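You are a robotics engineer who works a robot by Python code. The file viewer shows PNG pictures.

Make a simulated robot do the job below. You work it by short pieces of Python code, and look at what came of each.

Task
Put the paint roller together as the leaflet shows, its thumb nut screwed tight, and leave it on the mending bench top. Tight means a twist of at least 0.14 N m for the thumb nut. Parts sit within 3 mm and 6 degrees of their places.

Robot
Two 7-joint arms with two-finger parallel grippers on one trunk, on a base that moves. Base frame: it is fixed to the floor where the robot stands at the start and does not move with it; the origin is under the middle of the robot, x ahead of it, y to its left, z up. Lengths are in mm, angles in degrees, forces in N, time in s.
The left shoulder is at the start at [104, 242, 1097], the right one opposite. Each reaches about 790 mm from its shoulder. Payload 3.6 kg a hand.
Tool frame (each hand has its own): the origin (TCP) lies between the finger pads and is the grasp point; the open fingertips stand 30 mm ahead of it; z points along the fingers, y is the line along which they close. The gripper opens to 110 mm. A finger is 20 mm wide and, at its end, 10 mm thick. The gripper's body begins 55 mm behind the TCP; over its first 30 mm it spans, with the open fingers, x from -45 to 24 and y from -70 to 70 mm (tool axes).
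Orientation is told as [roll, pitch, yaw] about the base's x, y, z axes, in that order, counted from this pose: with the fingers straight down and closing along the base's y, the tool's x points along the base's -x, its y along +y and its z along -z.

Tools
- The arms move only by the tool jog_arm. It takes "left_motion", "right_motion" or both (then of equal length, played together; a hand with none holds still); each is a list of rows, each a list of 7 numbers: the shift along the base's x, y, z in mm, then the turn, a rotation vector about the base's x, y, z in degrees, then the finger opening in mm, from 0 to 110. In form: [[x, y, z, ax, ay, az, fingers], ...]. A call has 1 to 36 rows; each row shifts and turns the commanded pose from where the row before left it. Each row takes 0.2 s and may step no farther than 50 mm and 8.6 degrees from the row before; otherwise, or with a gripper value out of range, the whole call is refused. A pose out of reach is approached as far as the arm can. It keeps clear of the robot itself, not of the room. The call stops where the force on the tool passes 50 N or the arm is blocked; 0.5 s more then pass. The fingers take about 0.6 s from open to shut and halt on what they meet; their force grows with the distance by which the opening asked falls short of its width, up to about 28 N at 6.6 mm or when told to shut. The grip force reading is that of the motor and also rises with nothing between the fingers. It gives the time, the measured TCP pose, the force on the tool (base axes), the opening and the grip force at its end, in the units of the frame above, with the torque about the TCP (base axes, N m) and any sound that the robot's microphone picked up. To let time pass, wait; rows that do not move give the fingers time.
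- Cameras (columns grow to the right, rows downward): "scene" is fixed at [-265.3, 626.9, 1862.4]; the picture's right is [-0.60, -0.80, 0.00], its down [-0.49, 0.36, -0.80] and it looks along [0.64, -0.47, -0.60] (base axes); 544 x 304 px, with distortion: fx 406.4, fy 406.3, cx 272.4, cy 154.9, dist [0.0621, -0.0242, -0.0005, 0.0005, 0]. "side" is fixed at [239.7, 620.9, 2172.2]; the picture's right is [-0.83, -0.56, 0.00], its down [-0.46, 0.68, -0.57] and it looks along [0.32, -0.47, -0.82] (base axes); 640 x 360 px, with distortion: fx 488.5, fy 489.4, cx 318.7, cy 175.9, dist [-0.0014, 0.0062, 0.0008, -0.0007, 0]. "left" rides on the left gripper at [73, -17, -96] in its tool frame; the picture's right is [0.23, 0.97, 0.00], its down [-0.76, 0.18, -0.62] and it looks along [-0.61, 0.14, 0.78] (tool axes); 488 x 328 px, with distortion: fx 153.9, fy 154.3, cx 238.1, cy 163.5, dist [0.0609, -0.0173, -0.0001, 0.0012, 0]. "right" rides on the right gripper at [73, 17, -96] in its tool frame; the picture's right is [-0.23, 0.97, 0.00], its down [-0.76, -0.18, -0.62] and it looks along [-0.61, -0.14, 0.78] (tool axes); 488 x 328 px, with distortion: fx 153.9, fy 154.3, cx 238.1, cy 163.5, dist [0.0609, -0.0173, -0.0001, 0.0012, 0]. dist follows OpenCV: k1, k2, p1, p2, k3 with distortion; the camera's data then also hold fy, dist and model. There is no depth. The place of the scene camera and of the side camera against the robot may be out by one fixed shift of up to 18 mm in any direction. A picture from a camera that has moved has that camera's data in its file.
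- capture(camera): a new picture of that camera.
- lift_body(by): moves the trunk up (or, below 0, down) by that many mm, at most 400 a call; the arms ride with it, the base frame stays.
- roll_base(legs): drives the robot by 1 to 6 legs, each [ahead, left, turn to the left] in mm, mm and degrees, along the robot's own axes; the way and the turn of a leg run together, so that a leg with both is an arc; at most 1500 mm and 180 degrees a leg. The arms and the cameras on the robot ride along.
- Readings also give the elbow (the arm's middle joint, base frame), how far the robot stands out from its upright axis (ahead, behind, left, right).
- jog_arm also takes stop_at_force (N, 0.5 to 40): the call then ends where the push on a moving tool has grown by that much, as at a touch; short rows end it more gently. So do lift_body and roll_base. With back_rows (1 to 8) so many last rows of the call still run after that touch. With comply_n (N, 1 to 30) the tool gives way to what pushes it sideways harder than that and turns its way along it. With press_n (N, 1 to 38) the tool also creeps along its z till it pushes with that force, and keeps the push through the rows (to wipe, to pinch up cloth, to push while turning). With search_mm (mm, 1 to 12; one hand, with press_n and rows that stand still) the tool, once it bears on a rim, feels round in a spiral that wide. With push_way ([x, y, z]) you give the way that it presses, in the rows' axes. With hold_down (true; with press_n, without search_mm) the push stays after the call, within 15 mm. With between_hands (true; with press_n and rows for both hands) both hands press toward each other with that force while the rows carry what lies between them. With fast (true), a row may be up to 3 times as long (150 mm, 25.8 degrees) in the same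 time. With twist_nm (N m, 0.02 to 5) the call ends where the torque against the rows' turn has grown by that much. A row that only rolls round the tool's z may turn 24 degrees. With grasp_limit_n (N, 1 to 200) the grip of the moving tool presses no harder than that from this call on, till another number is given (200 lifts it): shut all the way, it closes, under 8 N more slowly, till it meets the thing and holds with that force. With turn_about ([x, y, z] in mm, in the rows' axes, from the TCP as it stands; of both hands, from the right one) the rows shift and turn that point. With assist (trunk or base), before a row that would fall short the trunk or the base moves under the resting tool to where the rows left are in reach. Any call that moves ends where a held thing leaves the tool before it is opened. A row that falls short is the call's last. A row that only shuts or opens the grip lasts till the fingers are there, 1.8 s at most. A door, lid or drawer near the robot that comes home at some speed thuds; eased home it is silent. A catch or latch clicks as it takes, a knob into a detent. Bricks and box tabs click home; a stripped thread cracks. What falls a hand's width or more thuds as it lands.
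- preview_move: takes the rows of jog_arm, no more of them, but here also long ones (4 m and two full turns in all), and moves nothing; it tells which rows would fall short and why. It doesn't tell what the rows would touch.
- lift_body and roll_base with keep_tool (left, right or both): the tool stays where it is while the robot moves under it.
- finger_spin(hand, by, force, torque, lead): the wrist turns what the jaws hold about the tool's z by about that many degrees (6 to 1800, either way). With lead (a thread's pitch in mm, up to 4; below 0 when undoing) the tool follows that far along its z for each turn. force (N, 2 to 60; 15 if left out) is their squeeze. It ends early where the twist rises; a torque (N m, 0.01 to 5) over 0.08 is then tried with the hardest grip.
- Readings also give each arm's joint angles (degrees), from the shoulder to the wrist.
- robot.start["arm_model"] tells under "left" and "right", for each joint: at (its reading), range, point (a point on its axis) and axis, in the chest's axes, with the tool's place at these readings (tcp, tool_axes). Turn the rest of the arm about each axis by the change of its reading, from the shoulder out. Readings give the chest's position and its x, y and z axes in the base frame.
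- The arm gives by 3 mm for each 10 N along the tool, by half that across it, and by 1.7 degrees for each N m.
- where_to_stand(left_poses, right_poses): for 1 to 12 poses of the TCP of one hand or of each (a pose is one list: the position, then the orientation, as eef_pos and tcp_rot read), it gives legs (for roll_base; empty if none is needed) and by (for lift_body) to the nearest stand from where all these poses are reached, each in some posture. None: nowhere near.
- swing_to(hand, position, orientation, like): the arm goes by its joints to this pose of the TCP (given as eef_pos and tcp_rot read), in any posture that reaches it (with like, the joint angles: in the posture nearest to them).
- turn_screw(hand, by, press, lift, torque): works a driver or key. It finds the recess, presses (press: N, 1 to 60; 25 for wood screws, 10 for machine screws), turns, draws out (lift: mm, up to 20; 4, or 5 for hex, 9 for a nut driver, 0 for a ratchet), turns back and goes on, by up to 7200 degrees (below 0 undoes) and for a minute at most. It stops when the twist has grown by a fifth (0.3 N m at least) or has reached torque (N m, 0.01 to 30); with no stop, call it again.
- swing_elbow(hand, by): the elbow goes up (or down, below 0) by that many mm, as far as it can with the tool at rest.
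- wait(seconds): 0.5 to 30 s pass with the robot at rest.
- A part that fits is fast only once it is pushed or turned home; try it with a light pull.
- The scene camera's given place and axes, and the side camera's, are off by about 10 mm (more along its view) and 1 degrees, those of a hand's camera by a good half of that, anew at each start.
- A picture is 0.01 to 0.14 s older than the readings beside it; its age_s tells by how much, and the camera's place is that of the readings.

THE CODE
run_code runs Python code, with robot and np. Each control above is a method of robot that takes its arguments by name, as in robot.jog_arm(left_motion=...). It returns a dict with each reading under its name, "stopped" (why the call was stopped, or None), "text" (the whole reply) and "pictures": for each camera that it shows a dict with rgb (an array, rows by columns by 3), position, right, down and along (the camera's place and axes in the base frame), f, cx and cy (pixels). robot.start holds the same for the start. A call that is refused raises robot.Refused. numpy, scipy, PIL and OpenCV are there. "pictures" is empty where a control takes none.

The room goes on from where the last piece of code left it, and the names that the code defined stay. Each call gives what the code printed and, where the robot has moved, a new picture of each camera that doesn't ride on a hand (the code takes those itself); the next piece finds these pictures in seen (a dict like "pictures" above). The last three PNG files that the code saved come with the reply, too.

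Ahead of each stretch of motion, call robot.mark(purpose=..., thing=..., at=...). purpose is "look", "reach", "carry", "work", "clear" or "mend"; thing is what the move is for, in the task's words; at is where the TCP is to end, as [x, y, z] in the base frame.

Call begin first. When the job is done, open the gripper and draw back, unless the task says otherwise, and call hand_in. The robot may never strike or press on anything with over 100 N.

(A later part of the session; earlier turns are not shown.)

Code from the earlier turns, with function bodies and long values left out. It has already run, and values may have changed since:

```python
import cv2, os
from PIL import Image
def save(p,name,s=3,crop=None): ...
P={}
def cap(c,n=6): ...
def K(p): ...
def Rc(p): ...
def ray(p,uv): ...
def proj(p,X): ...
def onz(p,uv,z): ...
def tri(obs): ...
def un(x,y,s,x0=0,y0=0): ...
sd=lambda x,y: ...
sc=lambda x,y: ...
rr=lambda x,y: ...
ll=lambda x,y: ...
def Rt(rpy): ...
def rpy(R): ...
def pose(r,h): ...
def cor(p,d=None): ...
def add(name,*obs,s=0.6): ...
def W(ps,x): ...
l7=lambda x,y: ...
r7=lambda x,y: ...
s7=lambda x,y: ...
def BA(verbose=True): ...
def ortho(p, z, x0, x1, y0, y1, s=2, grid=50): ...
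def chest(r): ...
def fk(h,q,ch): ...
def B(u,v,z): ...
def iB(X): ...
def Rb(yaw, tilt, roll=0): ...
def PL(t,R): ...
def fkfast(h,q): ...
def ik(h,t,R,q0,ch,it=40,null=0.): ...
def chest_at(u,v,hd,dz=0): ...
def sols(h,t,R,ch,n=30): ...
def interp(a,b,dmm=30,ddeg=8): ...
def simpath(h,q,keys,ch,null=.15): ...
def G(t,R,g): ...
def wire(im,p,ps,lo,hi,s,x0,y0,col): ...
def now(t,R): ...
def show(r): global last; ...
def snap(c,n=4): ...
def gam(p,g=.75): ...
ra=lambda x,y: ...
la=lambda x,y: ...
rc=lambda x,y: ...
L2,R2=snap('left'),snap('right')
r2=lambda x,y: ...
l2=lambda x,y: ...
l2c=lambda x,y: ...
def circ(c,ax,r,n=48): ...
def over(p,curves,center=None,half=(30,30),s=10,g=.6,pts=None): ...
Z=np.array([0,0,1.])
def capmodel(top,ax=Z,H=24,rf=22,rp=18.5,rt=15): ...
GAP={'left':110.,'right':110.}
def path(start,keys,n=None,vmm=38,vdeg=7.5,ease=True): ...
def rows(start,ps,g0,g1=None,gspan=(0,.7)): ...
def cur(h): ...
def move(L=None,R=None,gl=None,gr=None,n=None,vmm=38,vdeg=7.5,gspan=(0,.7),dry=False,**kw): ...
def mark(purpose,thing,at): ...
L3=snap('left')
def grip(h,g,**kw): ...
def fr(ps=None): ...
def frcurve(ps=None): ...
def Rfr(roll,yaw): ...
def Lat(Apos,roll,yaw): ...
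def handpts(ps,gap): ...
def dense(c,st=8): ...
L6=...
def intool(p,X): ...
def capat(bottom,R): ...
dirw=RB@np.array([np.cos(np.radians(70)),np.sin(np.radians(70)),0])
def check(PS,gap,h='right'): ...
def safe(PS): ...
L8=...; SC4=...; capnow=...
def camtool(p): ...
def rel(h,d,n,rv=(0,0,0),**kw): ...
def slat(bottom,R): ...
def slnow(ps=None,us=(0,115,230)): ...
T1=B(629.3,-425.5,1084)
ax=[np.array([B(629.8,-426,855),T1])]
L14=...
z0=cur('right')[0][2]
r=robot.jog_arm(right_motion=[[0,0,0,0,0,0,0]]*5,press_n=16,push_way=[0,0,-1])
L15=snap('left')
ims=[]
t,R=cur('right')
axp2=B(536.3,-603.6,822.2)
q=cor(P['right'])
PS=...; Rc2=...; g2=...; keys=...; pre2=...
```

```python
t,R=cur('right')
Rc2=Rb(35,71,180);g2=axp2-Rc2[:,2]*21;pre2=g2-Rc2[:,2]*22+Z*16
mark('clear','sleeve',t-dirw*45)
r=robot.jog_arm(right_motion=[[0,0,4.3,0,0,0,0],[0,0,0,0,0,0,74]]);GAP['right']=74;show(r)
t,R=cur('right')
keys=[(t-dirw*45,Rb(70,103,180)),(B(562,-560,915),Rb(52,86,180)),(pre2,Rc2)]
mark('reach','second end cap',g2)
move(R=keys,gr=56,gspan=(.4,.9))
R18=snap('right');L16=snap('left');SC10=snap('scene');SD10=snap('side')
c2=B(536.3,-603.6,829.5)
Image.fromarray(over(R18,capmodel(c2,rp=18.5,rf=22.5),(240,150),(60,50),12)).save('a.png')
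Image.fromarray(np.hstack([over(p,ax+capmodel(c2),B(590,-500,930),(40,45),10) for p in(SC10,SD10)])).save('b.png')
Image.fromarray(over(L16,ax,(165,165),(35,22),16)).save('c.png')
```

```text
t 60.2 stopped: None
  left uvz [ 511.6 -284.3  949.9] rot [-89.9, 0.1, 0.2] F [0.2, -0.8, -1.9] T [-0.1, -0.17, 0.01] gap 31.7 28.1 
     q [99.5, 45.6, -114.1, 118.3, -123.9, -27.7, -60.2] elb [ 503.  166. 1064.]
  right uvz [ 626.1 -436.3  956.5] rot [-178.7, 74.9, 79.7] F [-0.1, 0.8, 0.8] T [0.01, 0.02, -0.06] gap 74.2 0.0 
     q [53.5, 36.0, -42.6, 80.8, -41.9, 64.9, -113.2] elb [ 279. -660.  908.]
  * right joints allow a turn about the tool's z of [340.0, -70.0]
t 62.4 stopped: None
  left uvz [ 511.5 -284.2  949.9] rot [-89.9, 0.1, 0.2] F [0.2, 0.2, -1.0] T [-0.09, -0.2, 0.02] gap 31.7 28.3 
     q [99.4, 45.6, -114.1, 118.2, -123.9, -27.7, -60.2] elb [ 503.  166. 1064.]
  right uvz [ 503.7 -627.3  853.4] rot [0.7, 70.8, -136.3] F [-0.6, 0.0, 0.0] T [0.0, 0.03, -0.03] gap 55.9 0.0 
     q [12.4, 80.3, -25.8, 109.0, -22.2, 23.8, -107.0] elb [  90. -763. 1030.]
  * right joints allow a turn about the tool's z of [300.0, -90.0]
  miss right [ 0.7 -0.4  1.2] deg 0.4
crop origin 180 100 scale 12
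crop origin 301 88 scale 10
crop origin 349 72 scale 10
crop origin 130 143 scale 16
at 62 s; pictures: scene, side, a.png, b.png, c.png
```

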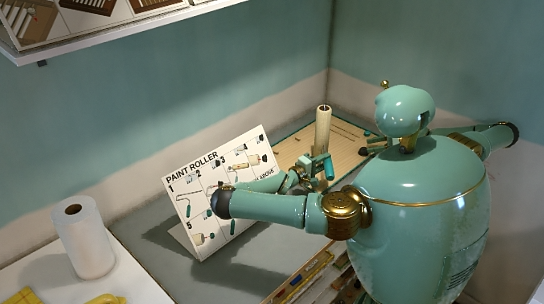

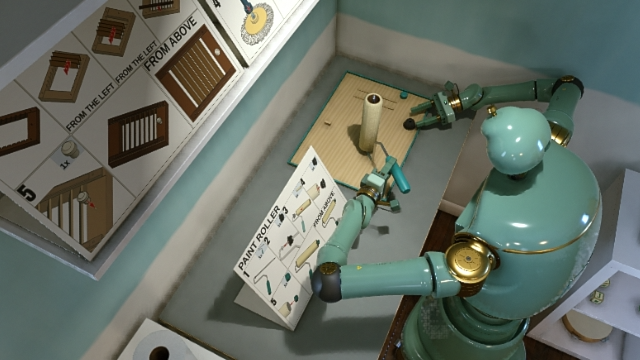

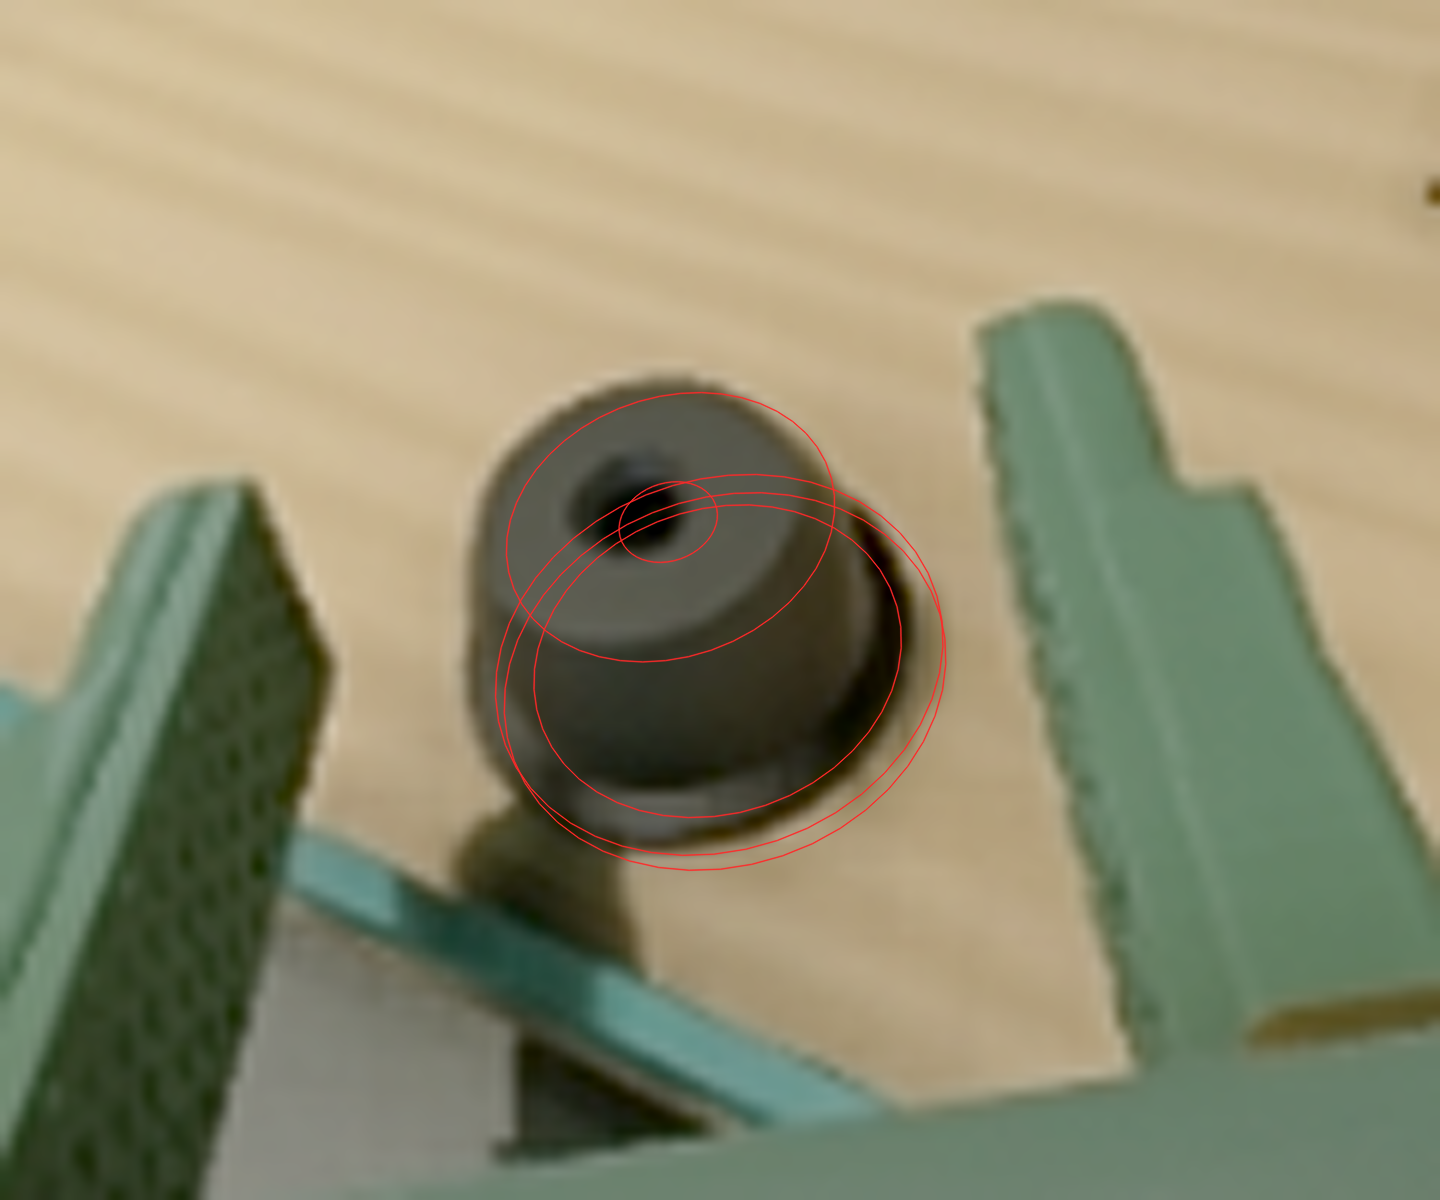

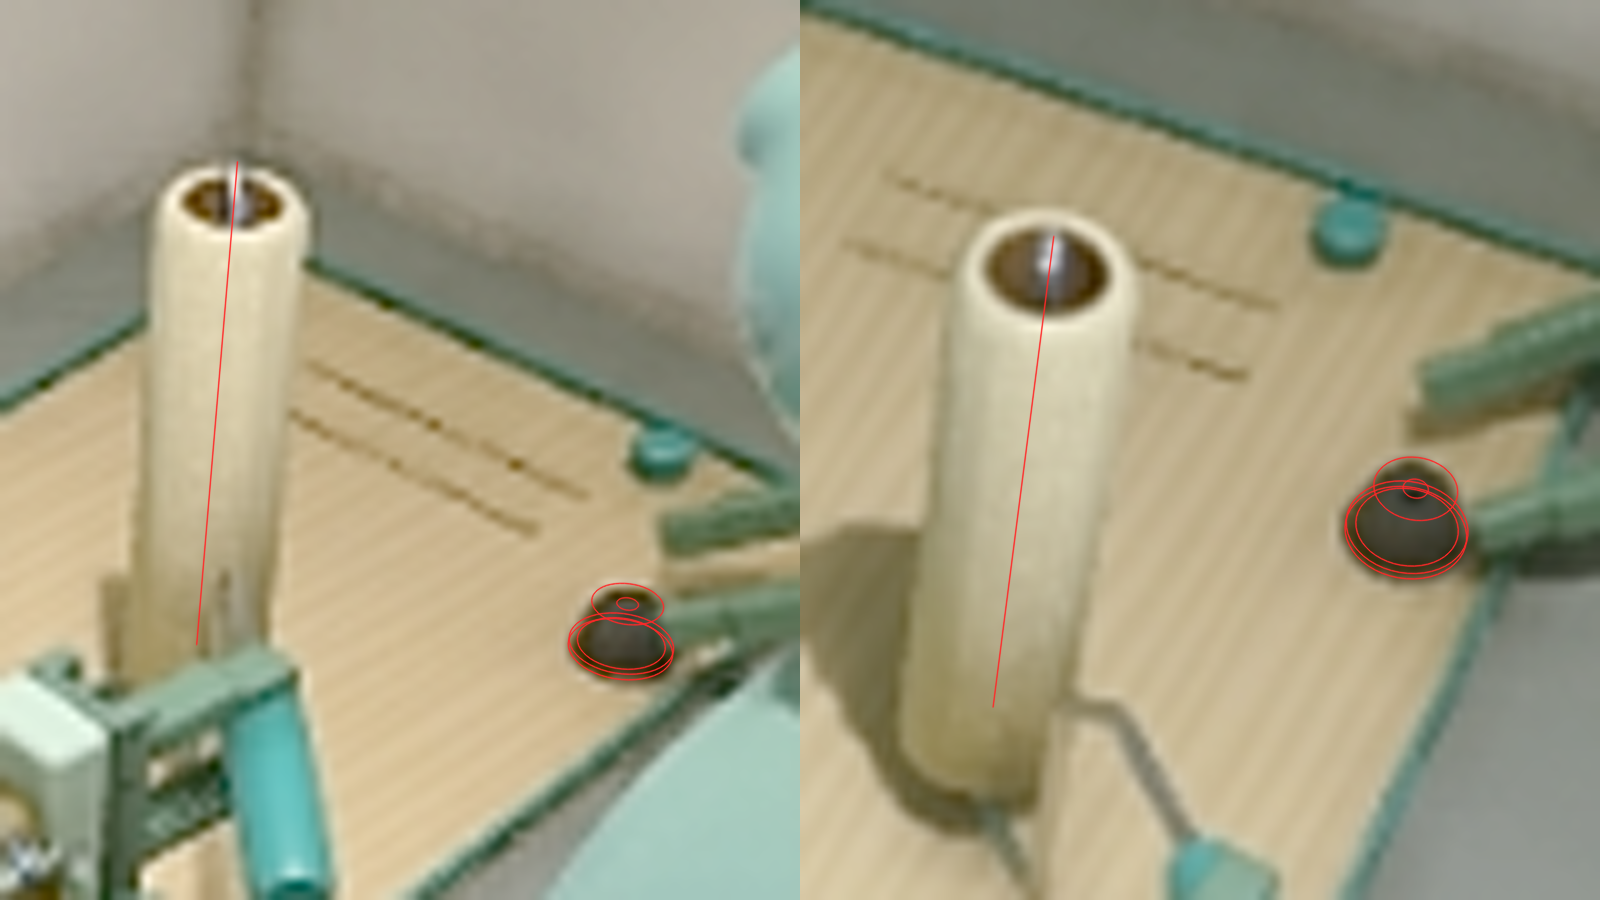

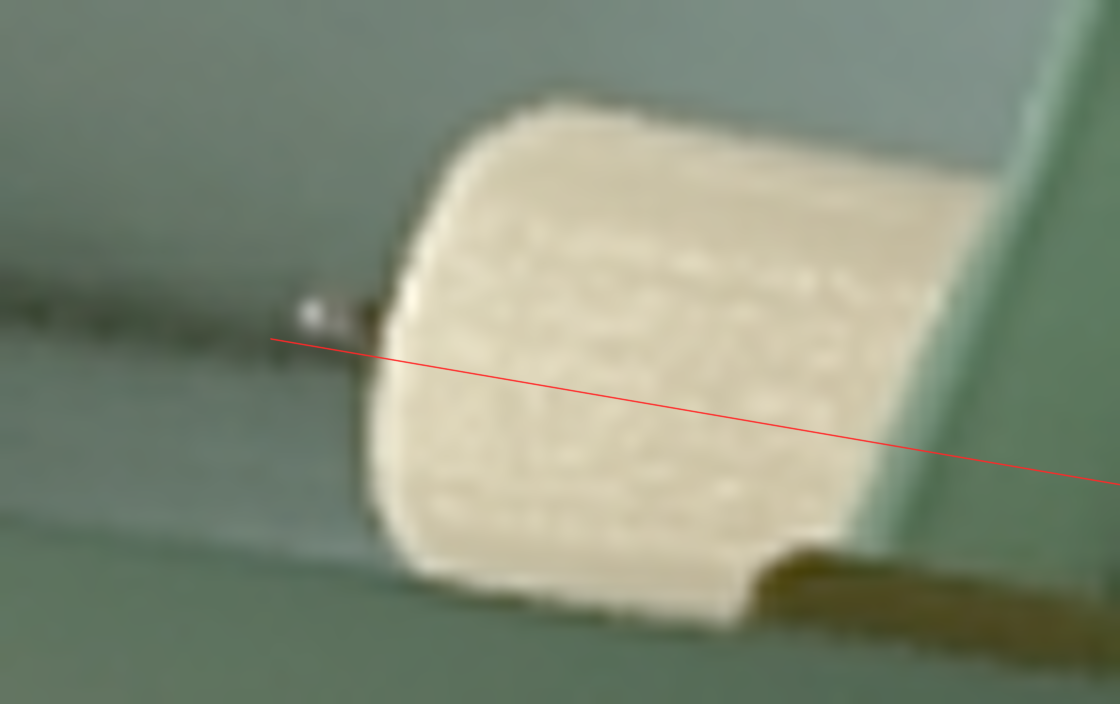

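```python
c2=onz(cor(R18),un(637,505,12,180,100),829.5);print(iB(c2),iB(camtool(R18)[0]))
tcur=(camtool(R18)[0]+cur('right')[0])/2
c2=c2+(tcur-camtool(R18)[0])
g2=np.r_[c2[:2],822.3]-Rc2[:,2]*21
mark('reach','second end cap',g2)
d=g2-tcur;print(iB(d))
GAP['right']=52
r=rel('right',d,5,stop_at_force=3)
R19=snap('right')
if r['stopped'] is None: grip('right',0)
R20=snap('right')
Image.fromarray(np.hstack([over(p,capmodel(c2,rp=18.5,rf=22.5),(240,145),(45,45),9) for p in (R19,R20)])).save('a.png')
```

```text
[ 536.9 -600.   829.5] [ 503.8 -626.4  852.4]
[ 16.8  15.  -23.8]
t 64.1 stopped: None
  left uvz [ 511.4 -284.3  949.9] rot [-89.7, 0.0, 0.2] F [-0.2, 0.5, -0.7] T [-0.07, -0.17, 0.07] gap 31.7 28.1 
     q [99.4, 45.6, -114.1, 118.3, -123.9, -27.7, -60.3] elb [ 503.  166. 1064.]
  right uvz [ 520.  -611.8  829.1] rot [0.7, 70.8, -136.3] F [-0.2, 0.1, -1.0] T [0.01, 0.0, -0.03] gap 52.0 0.0 
     q [21.9, 74.3, -35.1, 106.2, -30.9, 22.1, -100.9] elb [ 107. -753.  999.]
  * right joints allow a turn about the tool's z of [340.0, -90.0]
t 65.0 stopped: None
  left uvz [ 511.4 -284.2  949.8] rot [-89.9, 0.1, 0.4] F [-0.3, 0.2, -0.5] T [-0.08, -0.21, 0.03] gap 31.7 27.8 
     q [99.4, 45.6, -114.1, 118.2, -123.9, -27.7, -60.3] elb [ 503.  166. 1064.]
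  right uvz [ 520.1 -611.6  829.4] rot [0.3, 70.9, -136.5] F [-0.3, -0.3, 1.5] T [0.02, 0.01, -0.03] gap 35.0 28.1 
     q [21.7, 74.2, -34.9, 106.2, -30.8, 22.1, -100.9] elb [ 107. -753.  999.]
  * right joints allow a turn about the tool's z of [340.0, -90.0]
crop origin 195 100 scale 9
crop origin 195 100 scale 9
at 65 s; pictures: scene, side, a.png
```

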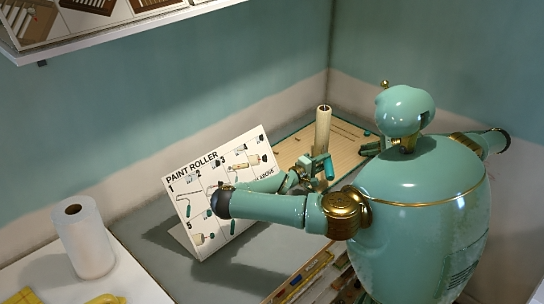

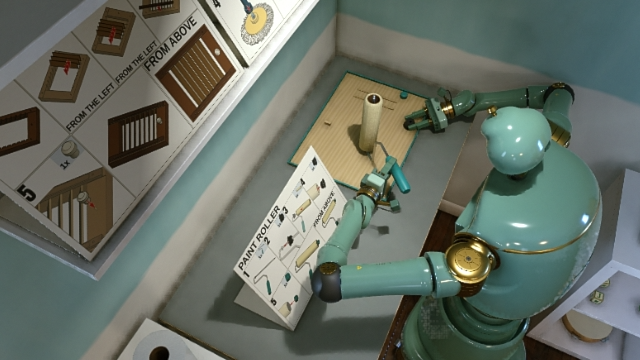

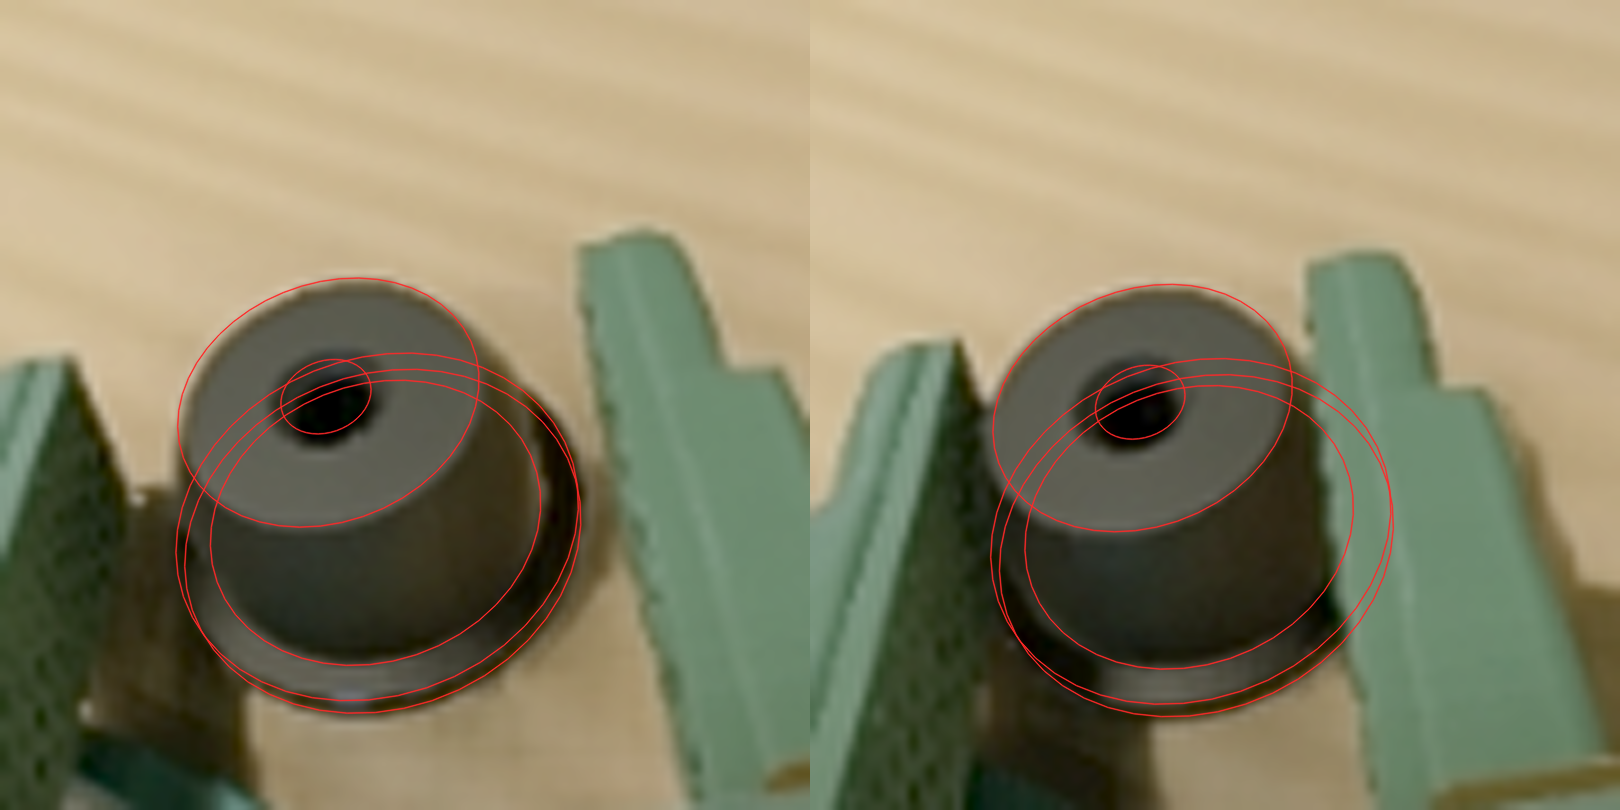

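```python
ps=camtool(R20);capT=ps[1].T@(onz(cor(R20),un(327,407,9,195,100),829.5)-ps[0]);capA=ps[1].T@Z;print(capT,capA*100)
R2w=Rb(70,109,0);print(iB(R2w@capA)*100)
def noseat(p,R): return (p-R@capT,R)
t,R=cur('right')
keys=[(t+B(4,3,60),Rb(40,74,188)),(B(560,-570,1000),Rb(52,88,270)),noseat(T1-dirw*55+Z*22,R2w)]
PS=move(R=keys,dry=True,vdeg=8.2);check(PS,36)
if safe(PS):
    mark('carry','second end cap',noseat(T1,R2w)[0])
    move(R=keys,vdeg=8.2)
    R21=snap('right');L17=snap('left');SC11=snap('scene');SD11=snap('side')
    ps=camtool(R21)
    Image.fromarray(over(R21,capnow(ps)+ax,(230,110),(60,70),9)).save('a.png')
    Image.fromarray(over(L17,capnow(ps)+ax,T1+Z*10-dirw*20,(40,40),16)).save('b.png')
    Image.fromarray(np.hstack([over(p,capnow(ps)+ax,T1,(25,25),16) for p in(SC11,SD11)])).save('c.png')
```

```text
[ 6.  -0.5 18.7] [ 94.5   0.3 -32.6]
[  -0.3    0.  -100. ]
25 rows; every row is in reach
[ 521. -611.  853.] hand-frame 173 arm-frame 266 low 832 vmin -717 [ 25.  76. -36. 107. -30.  24. -97.] [ 108. -759. 1012.]
[ 524. -609.  888.] hand-frame 170 arm-frame 266 low 865 vmin -717 [ 29.  79. -36. 108. -30.  29. -92.] [ 110. -763. 1027.]
[ 527. -606.  906.] hand-frame 167 arm-frame 263 low 882 vmin -715 [ 34.  79. -39. 108. -31.  32. -83.] [ 114. -765. 1034.]
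[ 530. -603.  922.] hand-frame 163 arm-frame 260 low 894 vmin -716 [ 38.  80. -41. 108. -32.  35. -73.] [ 118. -766. 1037.]
[ 533. -600.  935.] hand-frame 159 arm-frame 257 low 901 vmin -715 [ 42.  79. -42. 107. -33.  37. -64.] [ 123. -766. 1038.]
[ 537. -597.  946.] hand-frame 155 arm-frame 253 low 907 vmin -712 [ 45.  78. -44. 106. -34.  40. -56.] [ 128. -766. 1037.]
[ 541. -593.  956.] hand-frame 151 arm-frame 248 low 912 vmin -710 [ 47.  77. -45. 105. -33.  42. -49.] [ 133. -766. 1035.]
[ 544. -589.  964.] hand-frame 146 arm-frame 244 low 917 vmin -715 [ 50.  77. -46. 105. -33.  43. -41.] [ 138. -765. 1033.]
[ 548. -585.  972.] hand-frame 141 arm-frame 239 low 923 vmin -718 [ 51.  76. -47. 104. -31.  44. -35.] [ 143. -765. 1031.]
[ 552. -580.  980.] hand-frame 136 arm-frame 234 low 929 vmin -719 [ 53.  75. -48. 104. -30.  45. -28.] [ 148. -764. 1029.]
[ 556. -576.  989.] hand-frame 131 arm-frame 229 low 937 vmin -718 [ 54.  74. -48. 103. -28.  45. -21.] [ 153. -763. 1027.]
[ 559. -571.  998.] hand-frame 127 arm-frame 223 low 946 vmin -715 [ 55.  73. -49. 103. -26.  44. -15.] [ 157. -763. 1026.]
[ 563. -566. 1007.] hand-frame 122 arm-frame 217 low 954 vmin -710 [ 59.  72. -51. 102. -26.  46.  -6.] [ 165. -762. 1027.]
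[ 566. -561. 1017.] hand-frame 117 arm-frame 212 low 961 vmin -703 [ 63.  71. -53. 100. -27.  50.   2.] [ 175. -761. 1028.]
[ 570. -556. 1027.] hand-frame 110 arm-frame 206 low 969 vmin -694 [ 66.  69. -55.  99. -28.  53.   9.] [ 185. -759. 1028.]
[ 573. -550. 1036.] hand-frame 104 arm-frame 199 low 976 vmin -684 [ 69.  68. -57.  97. -28.  55.  16.] [ 195. -757. 1028.]
[ 577. -544. 1045.] hand-frame 96 arm-frame 192 low 975 vmin -672 [ 71.  66. -58.  96. -27.  58.  22.] [ 205. -755. 1028.]
[ 581. -538. 1054.] hand-frame 89 arm-frame 185 low 974 vmin -659 [ 73.  64. -59.  94. -26.  59.  29.] [ 214. -752. 1028.]
[ 584. -532. 1063.] hand-frame 82 arm-frame 177 low 974 vmin -651 [ 74.  63. -60.  93. -24.  61.  35.] [ 224. -749. 1028.]
[ 588. -525. 1072.] hand-frame 76 arm-frame 169 low 971 vmin -644 [ 76.  61. -61.  92. -22.  62.  41.] [ 232. -746. 1028.]
[ 592. -518. 1080.] hand-frame 69 arm-frame 161 low 970 vmin -636 [ 77.  60. -62.  91. -20.  62.  47.] [ 240. -743. 1027.]
[ 595. -511. 1088.] hand-frame 63 arm-frame 152 low 971 vmin -631 [ 77.  58. -63.  91. -17.  62.  53.] [ 248. -740. 1027.]
[ 599. -504. 1097.] hand-frame 58 arm-frame 142 low 973 vmin -624 [ 78.  57. -63.  90. -14.  61.  59.] [ 254. -737. 1026.]
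[ 602. -498. 1103.] hand-frame 54 arm-frame 135 low 975 vmin -618 [ 79.  56. -64.  90. -11.  60.  63.] [ 259. -735. 1025.]
[ 603. -495. 1106.] hand-frame 52 arm-frame 131 low 977 vmin -614 [ 79.  55. -64.  91. -10.  60.  65.] [ 262. -733. 1025.]
t 70.4 stopped: None
  left uvz [ 511.6 -284.4  949.8] rot [-89.9, 0.1, 0.4] F [0.7, 0.0, -0.7] T [-0.1, -0.16, -0.01] gap 31.7 28.1 
     q [99.6, 45.7, -114.0, 118.5, -123.9, -27.6, -60.3] elb [ 503.  167. 1066.]
  right uvz [ 603.2 -496.5 1105. ] rot [-179.6, -70.8, -102.4] F [-0.3, 0.0, -0.2] T [0.01, -0.02, -0.01] gap 35.4 28.0 
     q [78.2, 55.7, -63.0, 91.3, -9.5, 59.1, 65.2] elb [ 262. -735. 1023.]
  * right joints allow a turn about the tool's z of [150.0, -270.0]
  miss right [-0.  -1.1 -0.6] deg 0.4
crop origin 170 40 scale 9
crop origin 105 115 scale 16
crop origin 299 79 scale 16
crop origin 349 70 scale 16
at 70 s; pictures: scene, side, a.png, b.png, c.png
```

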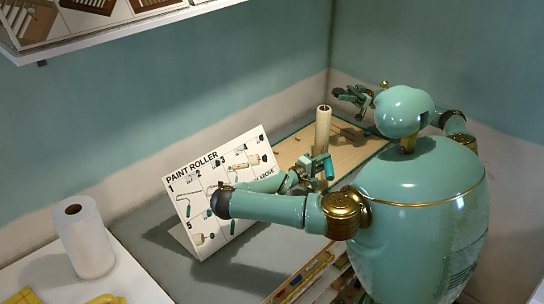

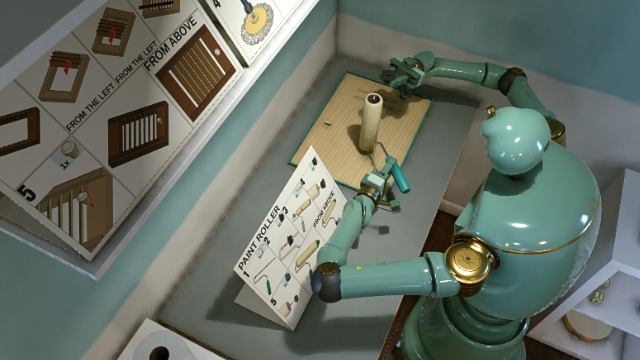

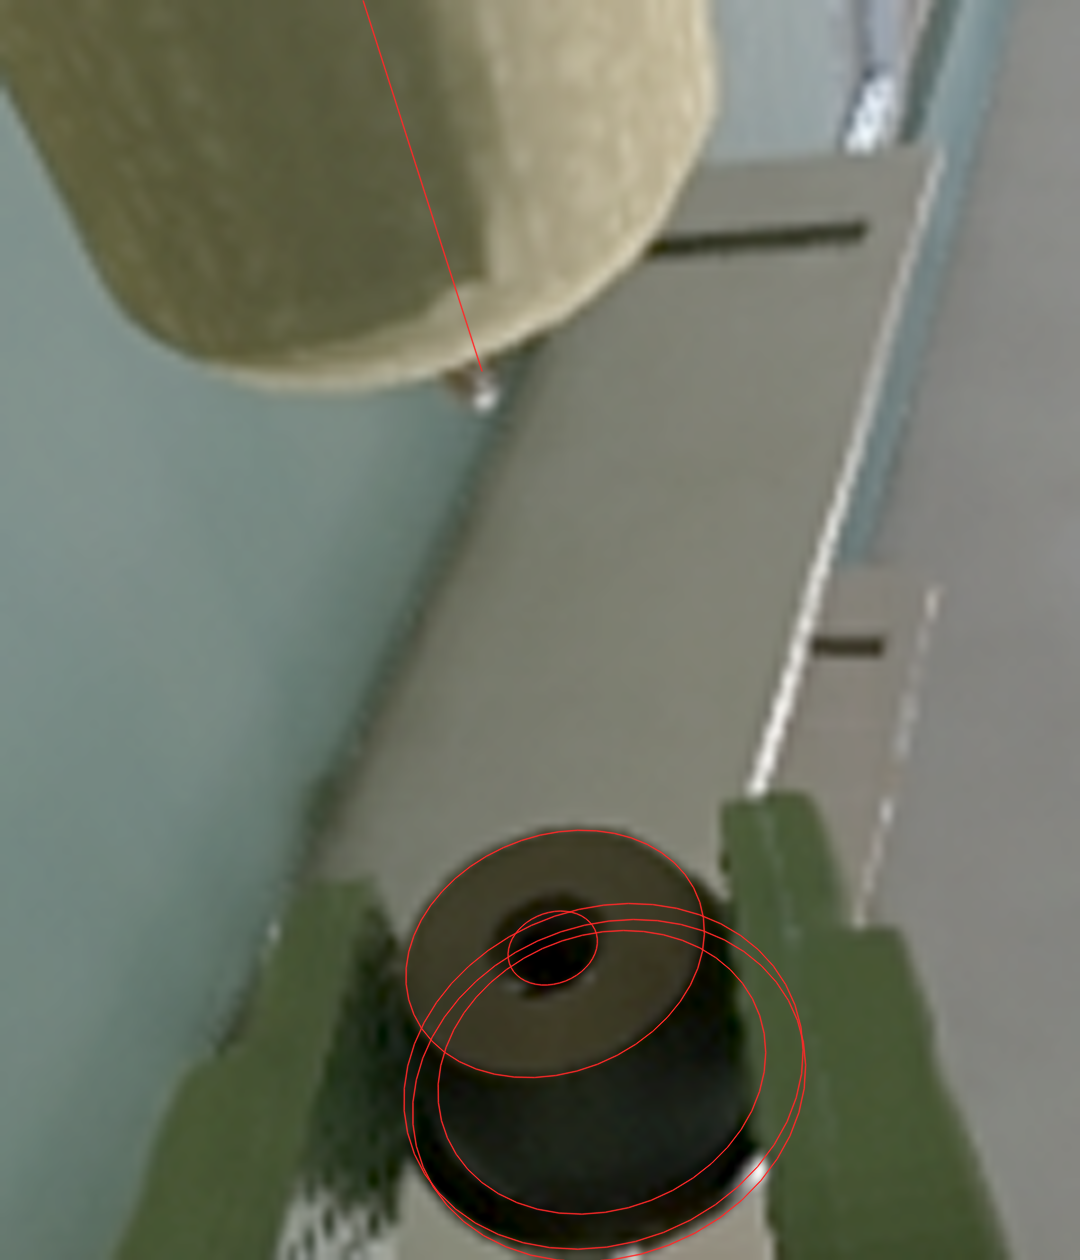

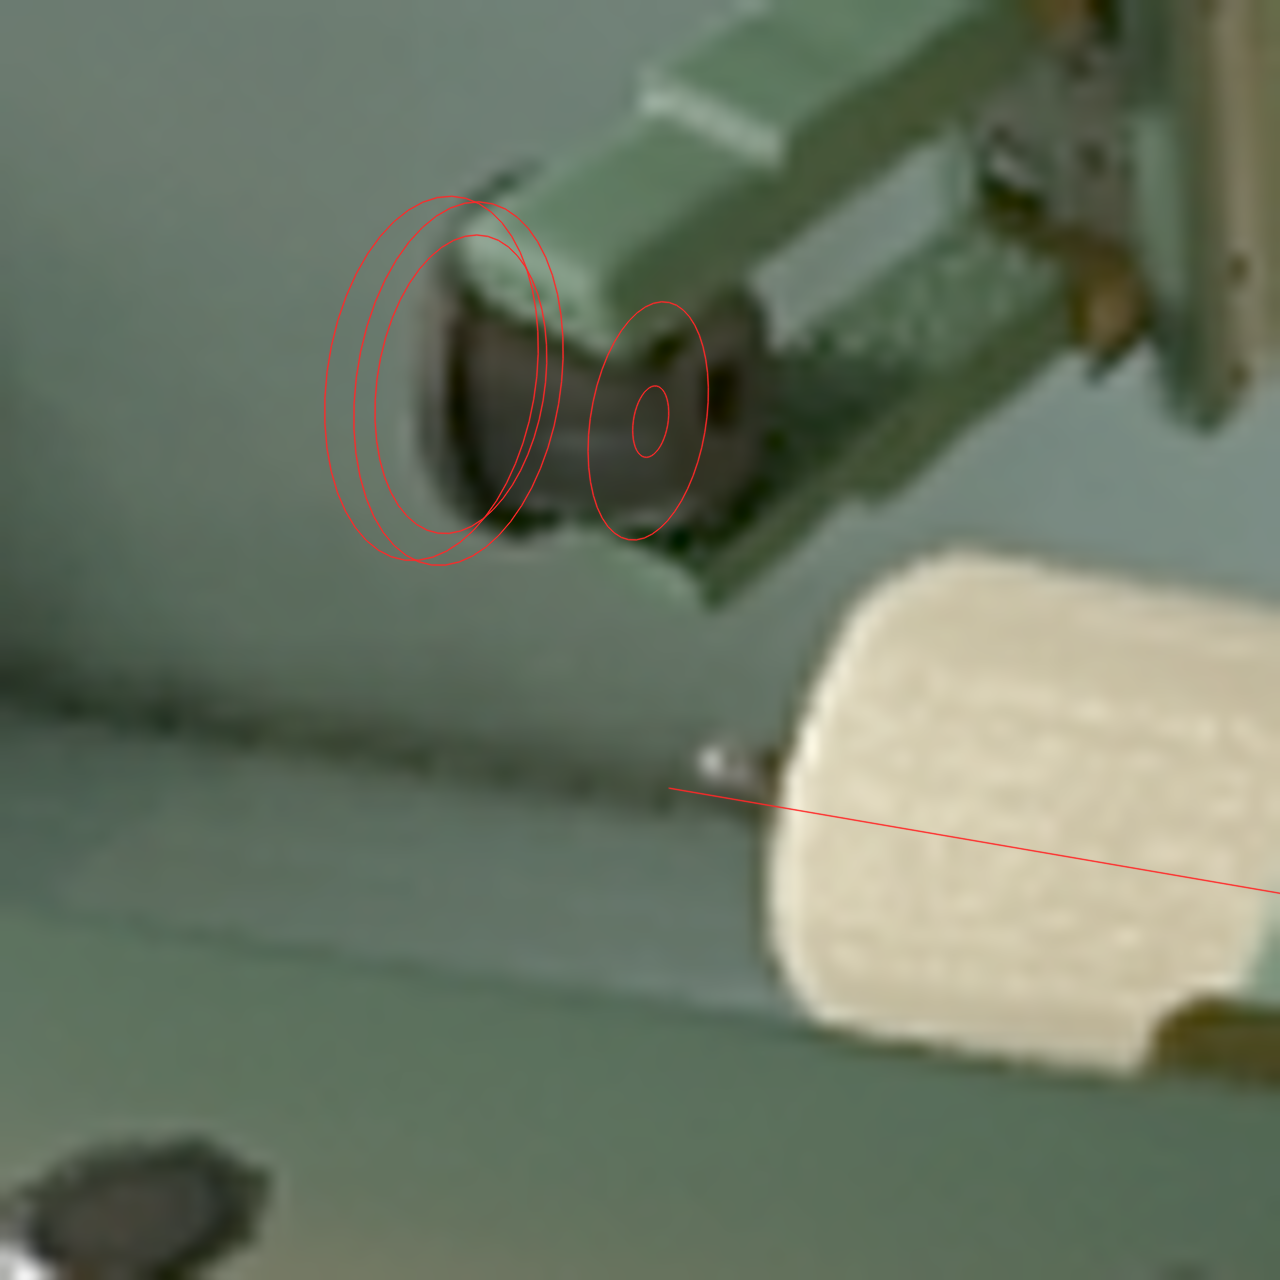

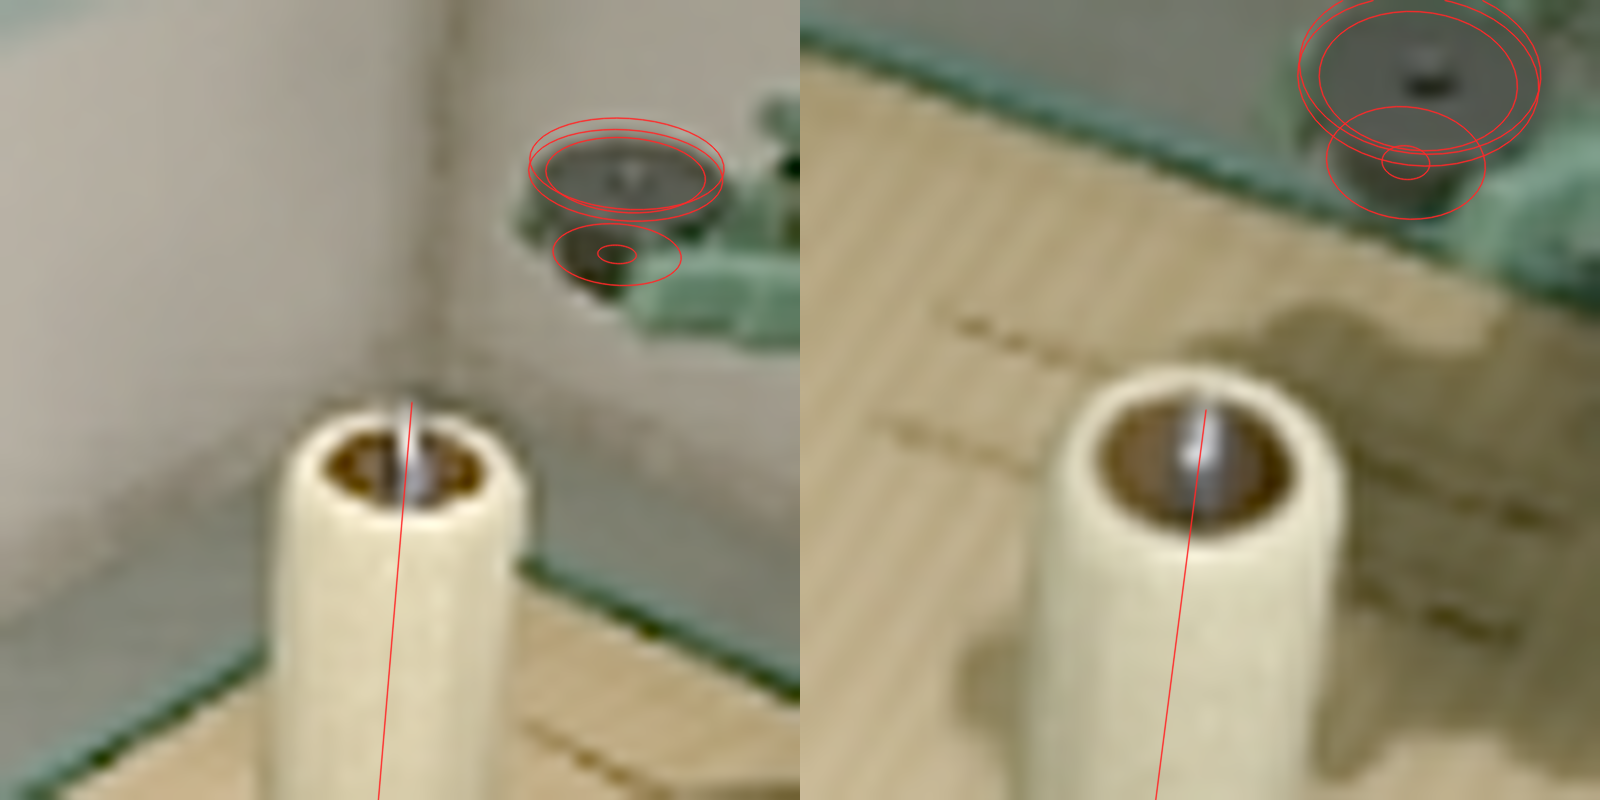

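```python
N,r1=tri([(cor(R21),un(552,945,9,170,40)),(cor(L17),un(722,396,16,105,115))])
Tt,r2_=tri([(cor(R21),un(481,399,9,170,40)),(cor(L17),un(700,760,16,105,115))])
print(iB(N),r1,iB(Tt),r2_,iB(Tt-N))
ps=camtool(R21);nose=W(ps,capT)
dl=np.array(un(722,396,16,105,115))-proj(cor(L17),nose)[0]
T2,res=tri([(cor(R21),un(481,399,9,170,40)),(cor(L17),np.array(un(700,760,16,105,115))-dl)]);print(dl,iB(T2),res,iB(T2-nose),'axis',iB(ps[1]@capA)*100)
d=((Tt-N)+(T2-nose))/2;print('kin',iB(T1-nose))
```

```text
[ 609.  -482.6 1102.3] [0.0, 0.0] [ 628.  -430.5 1083.3] [0.6, 0.6] [ 19.   52.1 -19. ]
[ 4.5 -1.6] [ 630.1 -425.2 1087.6] [0.6, 0.6] [ 18.   52.9 -21.2] axis [  -0.     0.1 -100. ]
kin [ 17.2  52.7 -24.8]
at 70 s; pictures: none, as the robot has not moved
```

```python
d=B(18.2,52.6,-19.5+6)
mark('carry','second end cap',cur('right')[0]+d)
rel('right',d,4)
R22=snap('right');L18=snap('left');SC12=snap('scene');SD12=snap('side')
ps=camtool(R22);print(iB(W(ps,capT)))
Image.fromarray(over(R22,capnow(ps)+ax,(230,130),(50,50),10)).save('a.png')
Image.fromarray(over(L18,[],T1+Z*5,(30,25),22,g=.5)).save('b.png')
Image.fromarray(np.hstack([over(p,ax,T1,(18,18),20) for p in(SC12,SD12)])).save('c.png')
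```

```text
t 71.6 stopped: None
  left uvz [ 511.6 -284.5  949.8] rot [-89.9, 0.1, 0.4] F [-0.6, 0.6, -0.6] T [-0.09, -0.22, -0.01] gap 31.7 27.6 
     q [99.6, 45.7, -113.9, 118.5, -123.9, -27.5, -60.3] elb [ 503.  167. 1066.]
  right uvz [ 619.8 -444.  1090.6] rot [-179.4, -70.7, -102.6] F [0.1, -1.2, -0.1] T [0.03, -0.02, 0.0] gap 35.4 27.6 
     q [77.3, 49.0, -63.8, 92.2, -8.8, 51.2, 64.7] elb [ 291. -713. 1005.]
  * right joints allow a turn about the tool's z of [160.0, -270.0]
[ 628.9 -424.4 1093.3]
crop origin 180 80 scale 10
crop origin 113 138 scale 22
crop origin 306 86 scale 20
crop origin 356 77 scale 20
at 72 s; pictures: scene, side, a.png, b.png, c.png
```

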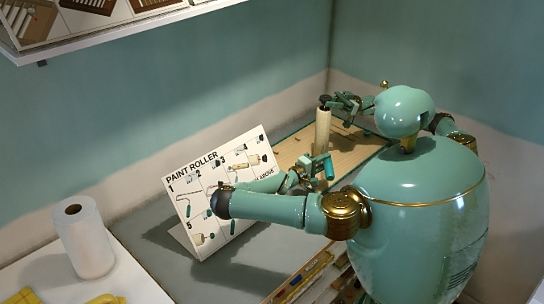

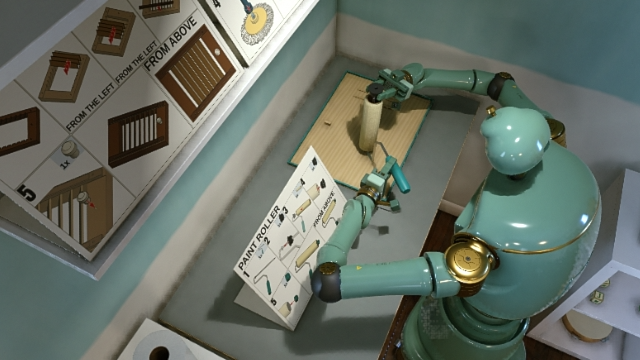

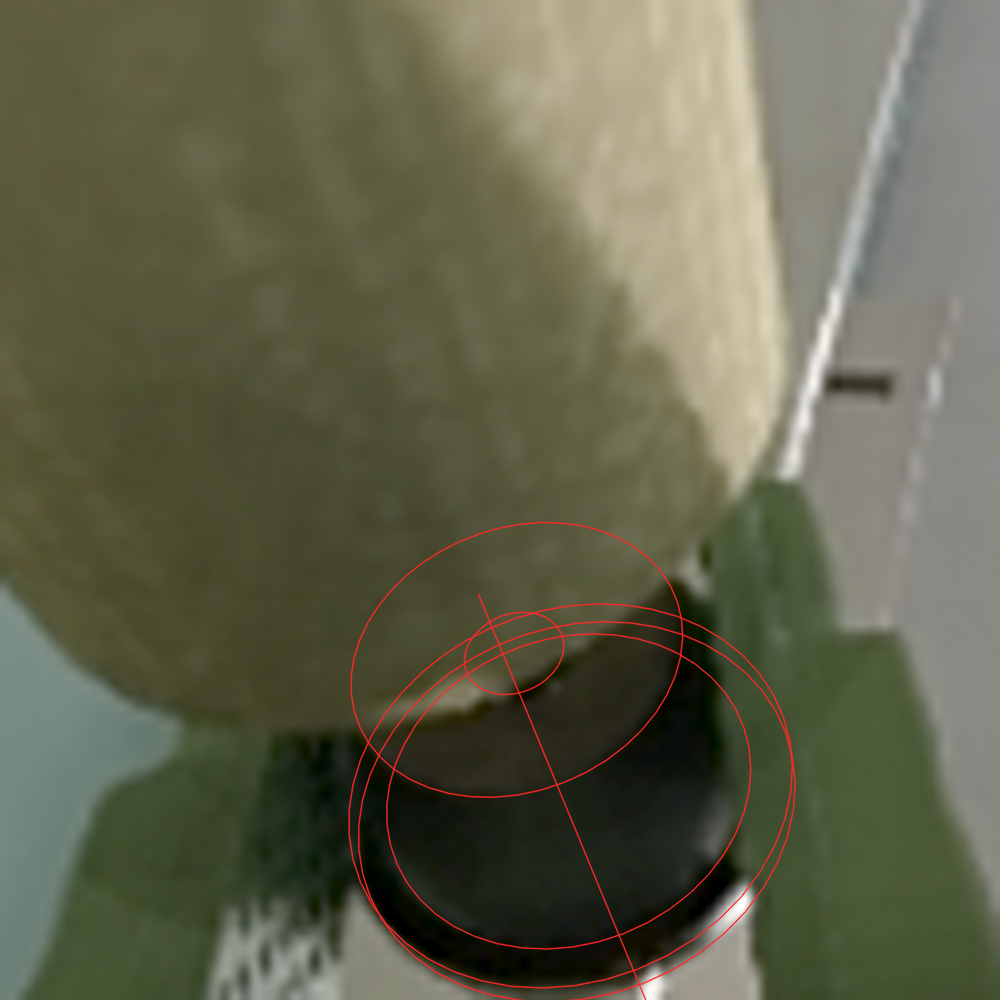

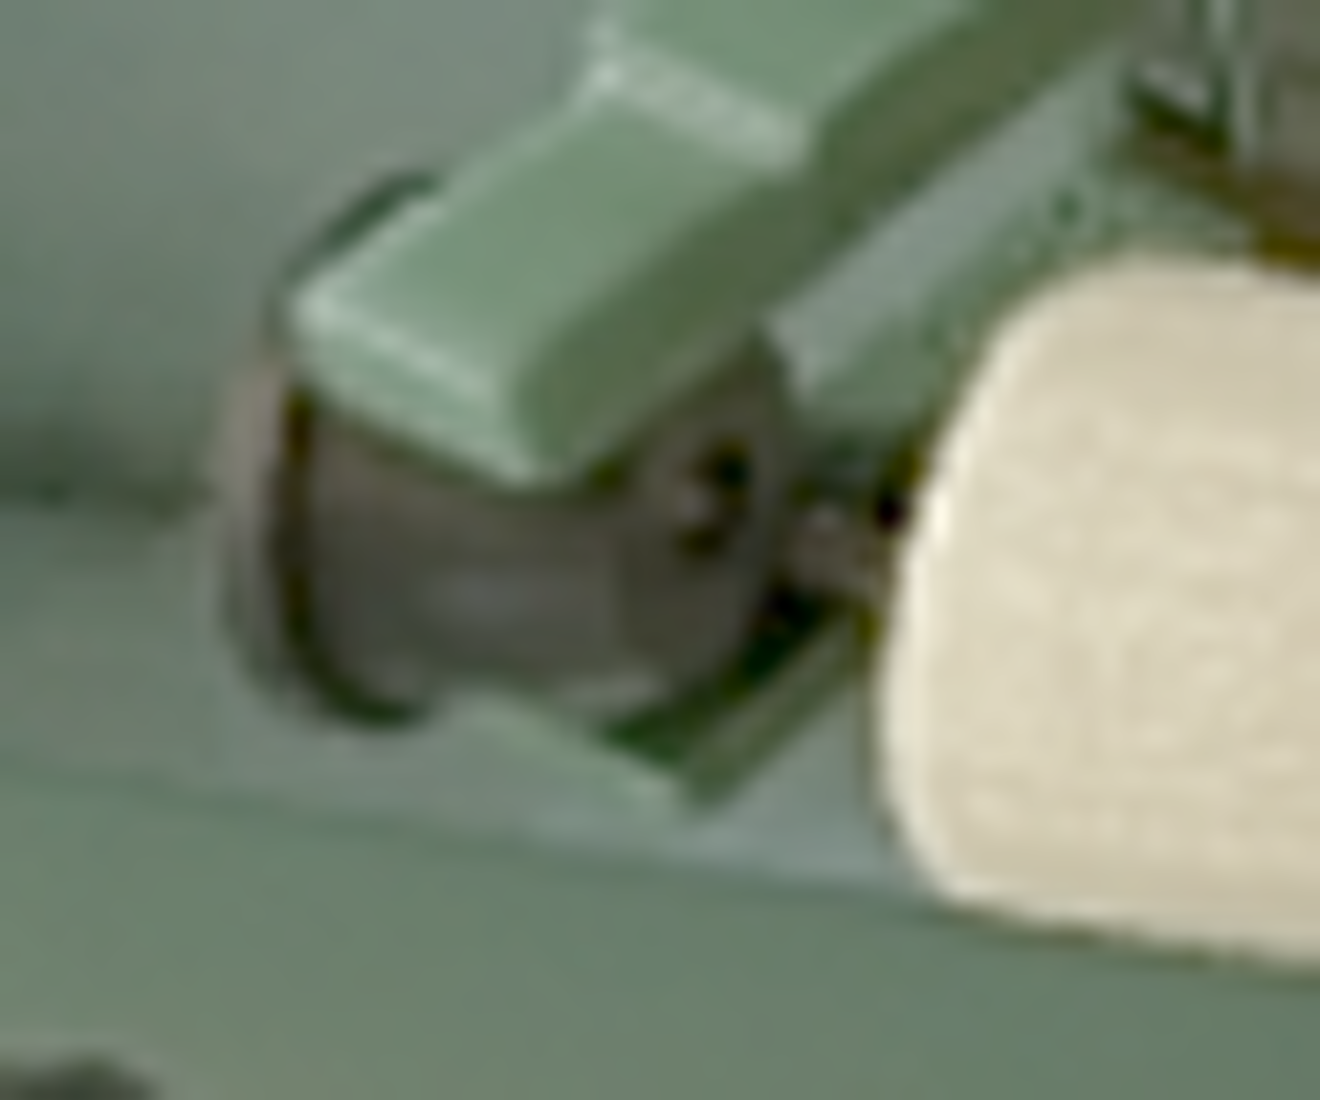

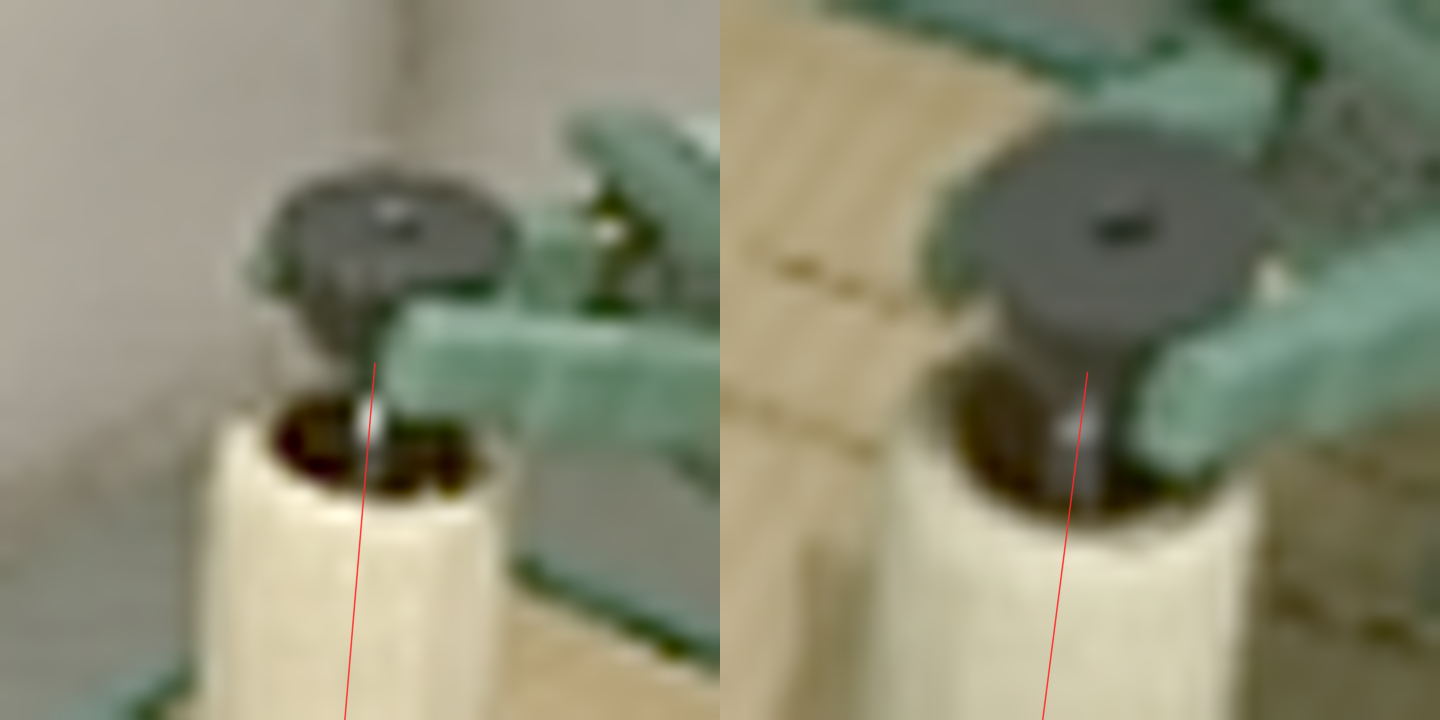

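```python
d=B(1.5,1.3,0)
mark('carry','second end cap',cur('right')[0]+d-Z*15)
r=robot.jog_arm(right_motion=[[float(d[0]),float(d[1]),-1.5,0,0,0,0]]+[[0,0,-2,0,0,0,0]]*9,stop_at_force=2.5);show(r)
R23=snap('right');L19=snap('left');SC13=snap('scene');SD13=snap('side')
ps=camtool(R23);print(iB(W(ps,capT)))
Image.fromarray(over(L19,[],T1+Z*5,(30,25),22,g=.5)).save('b.png')
Image.fromarray(np.hstack([over(p,ax,T1,(18,18),20) for p in(SC13,SD13)])).save('c.png')
```

```text
t 74.1 stopped: stopped in row 10 (right hand): the force on the tool changed by as much as was asked; the commanded pose now lies on the row's line, as far along as the tool got
  left uvz [ 511.6 -284.4  949.7] rot [-89.9, 0.1, 0.4] F [-0.6, -1.6, 0.0] T [-0.16, -0.16, -0.02] gap 31.7 27.7 
     q [99.6, 45.7, -114.0, 118.4, -123.9, -27.6, -60.2] elb [ 503.  167. 1066.]
  right uvz [ 625.1 -441.6 1078.3] rot [-179.3, -70.7, -102.7] F [0.3, 0.2, -0.3] T [-0.05, 0.01, -0.01] gap 35.4 28.1 
     q [75.9, 48.2, -63.8, 91.1, -9.3, 52.2, 63.1] elb [ 291. -713.  999.]
  * right joints allow a turn about the tool's z of [160.0, -270.0]
  * stopped in row 10 (right hand) the force on the tool changed by as much as was asked; the commanded pose now lies on the row's line, as far along as the tool got
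[ 630.6 -424.3 1081. ]
crop origin 113 138 scale 22
crop origin 306 86 scale 20
crop origin 356 77 scale 20
at 74 s; pictures: scene, side, b.png, c.png
```

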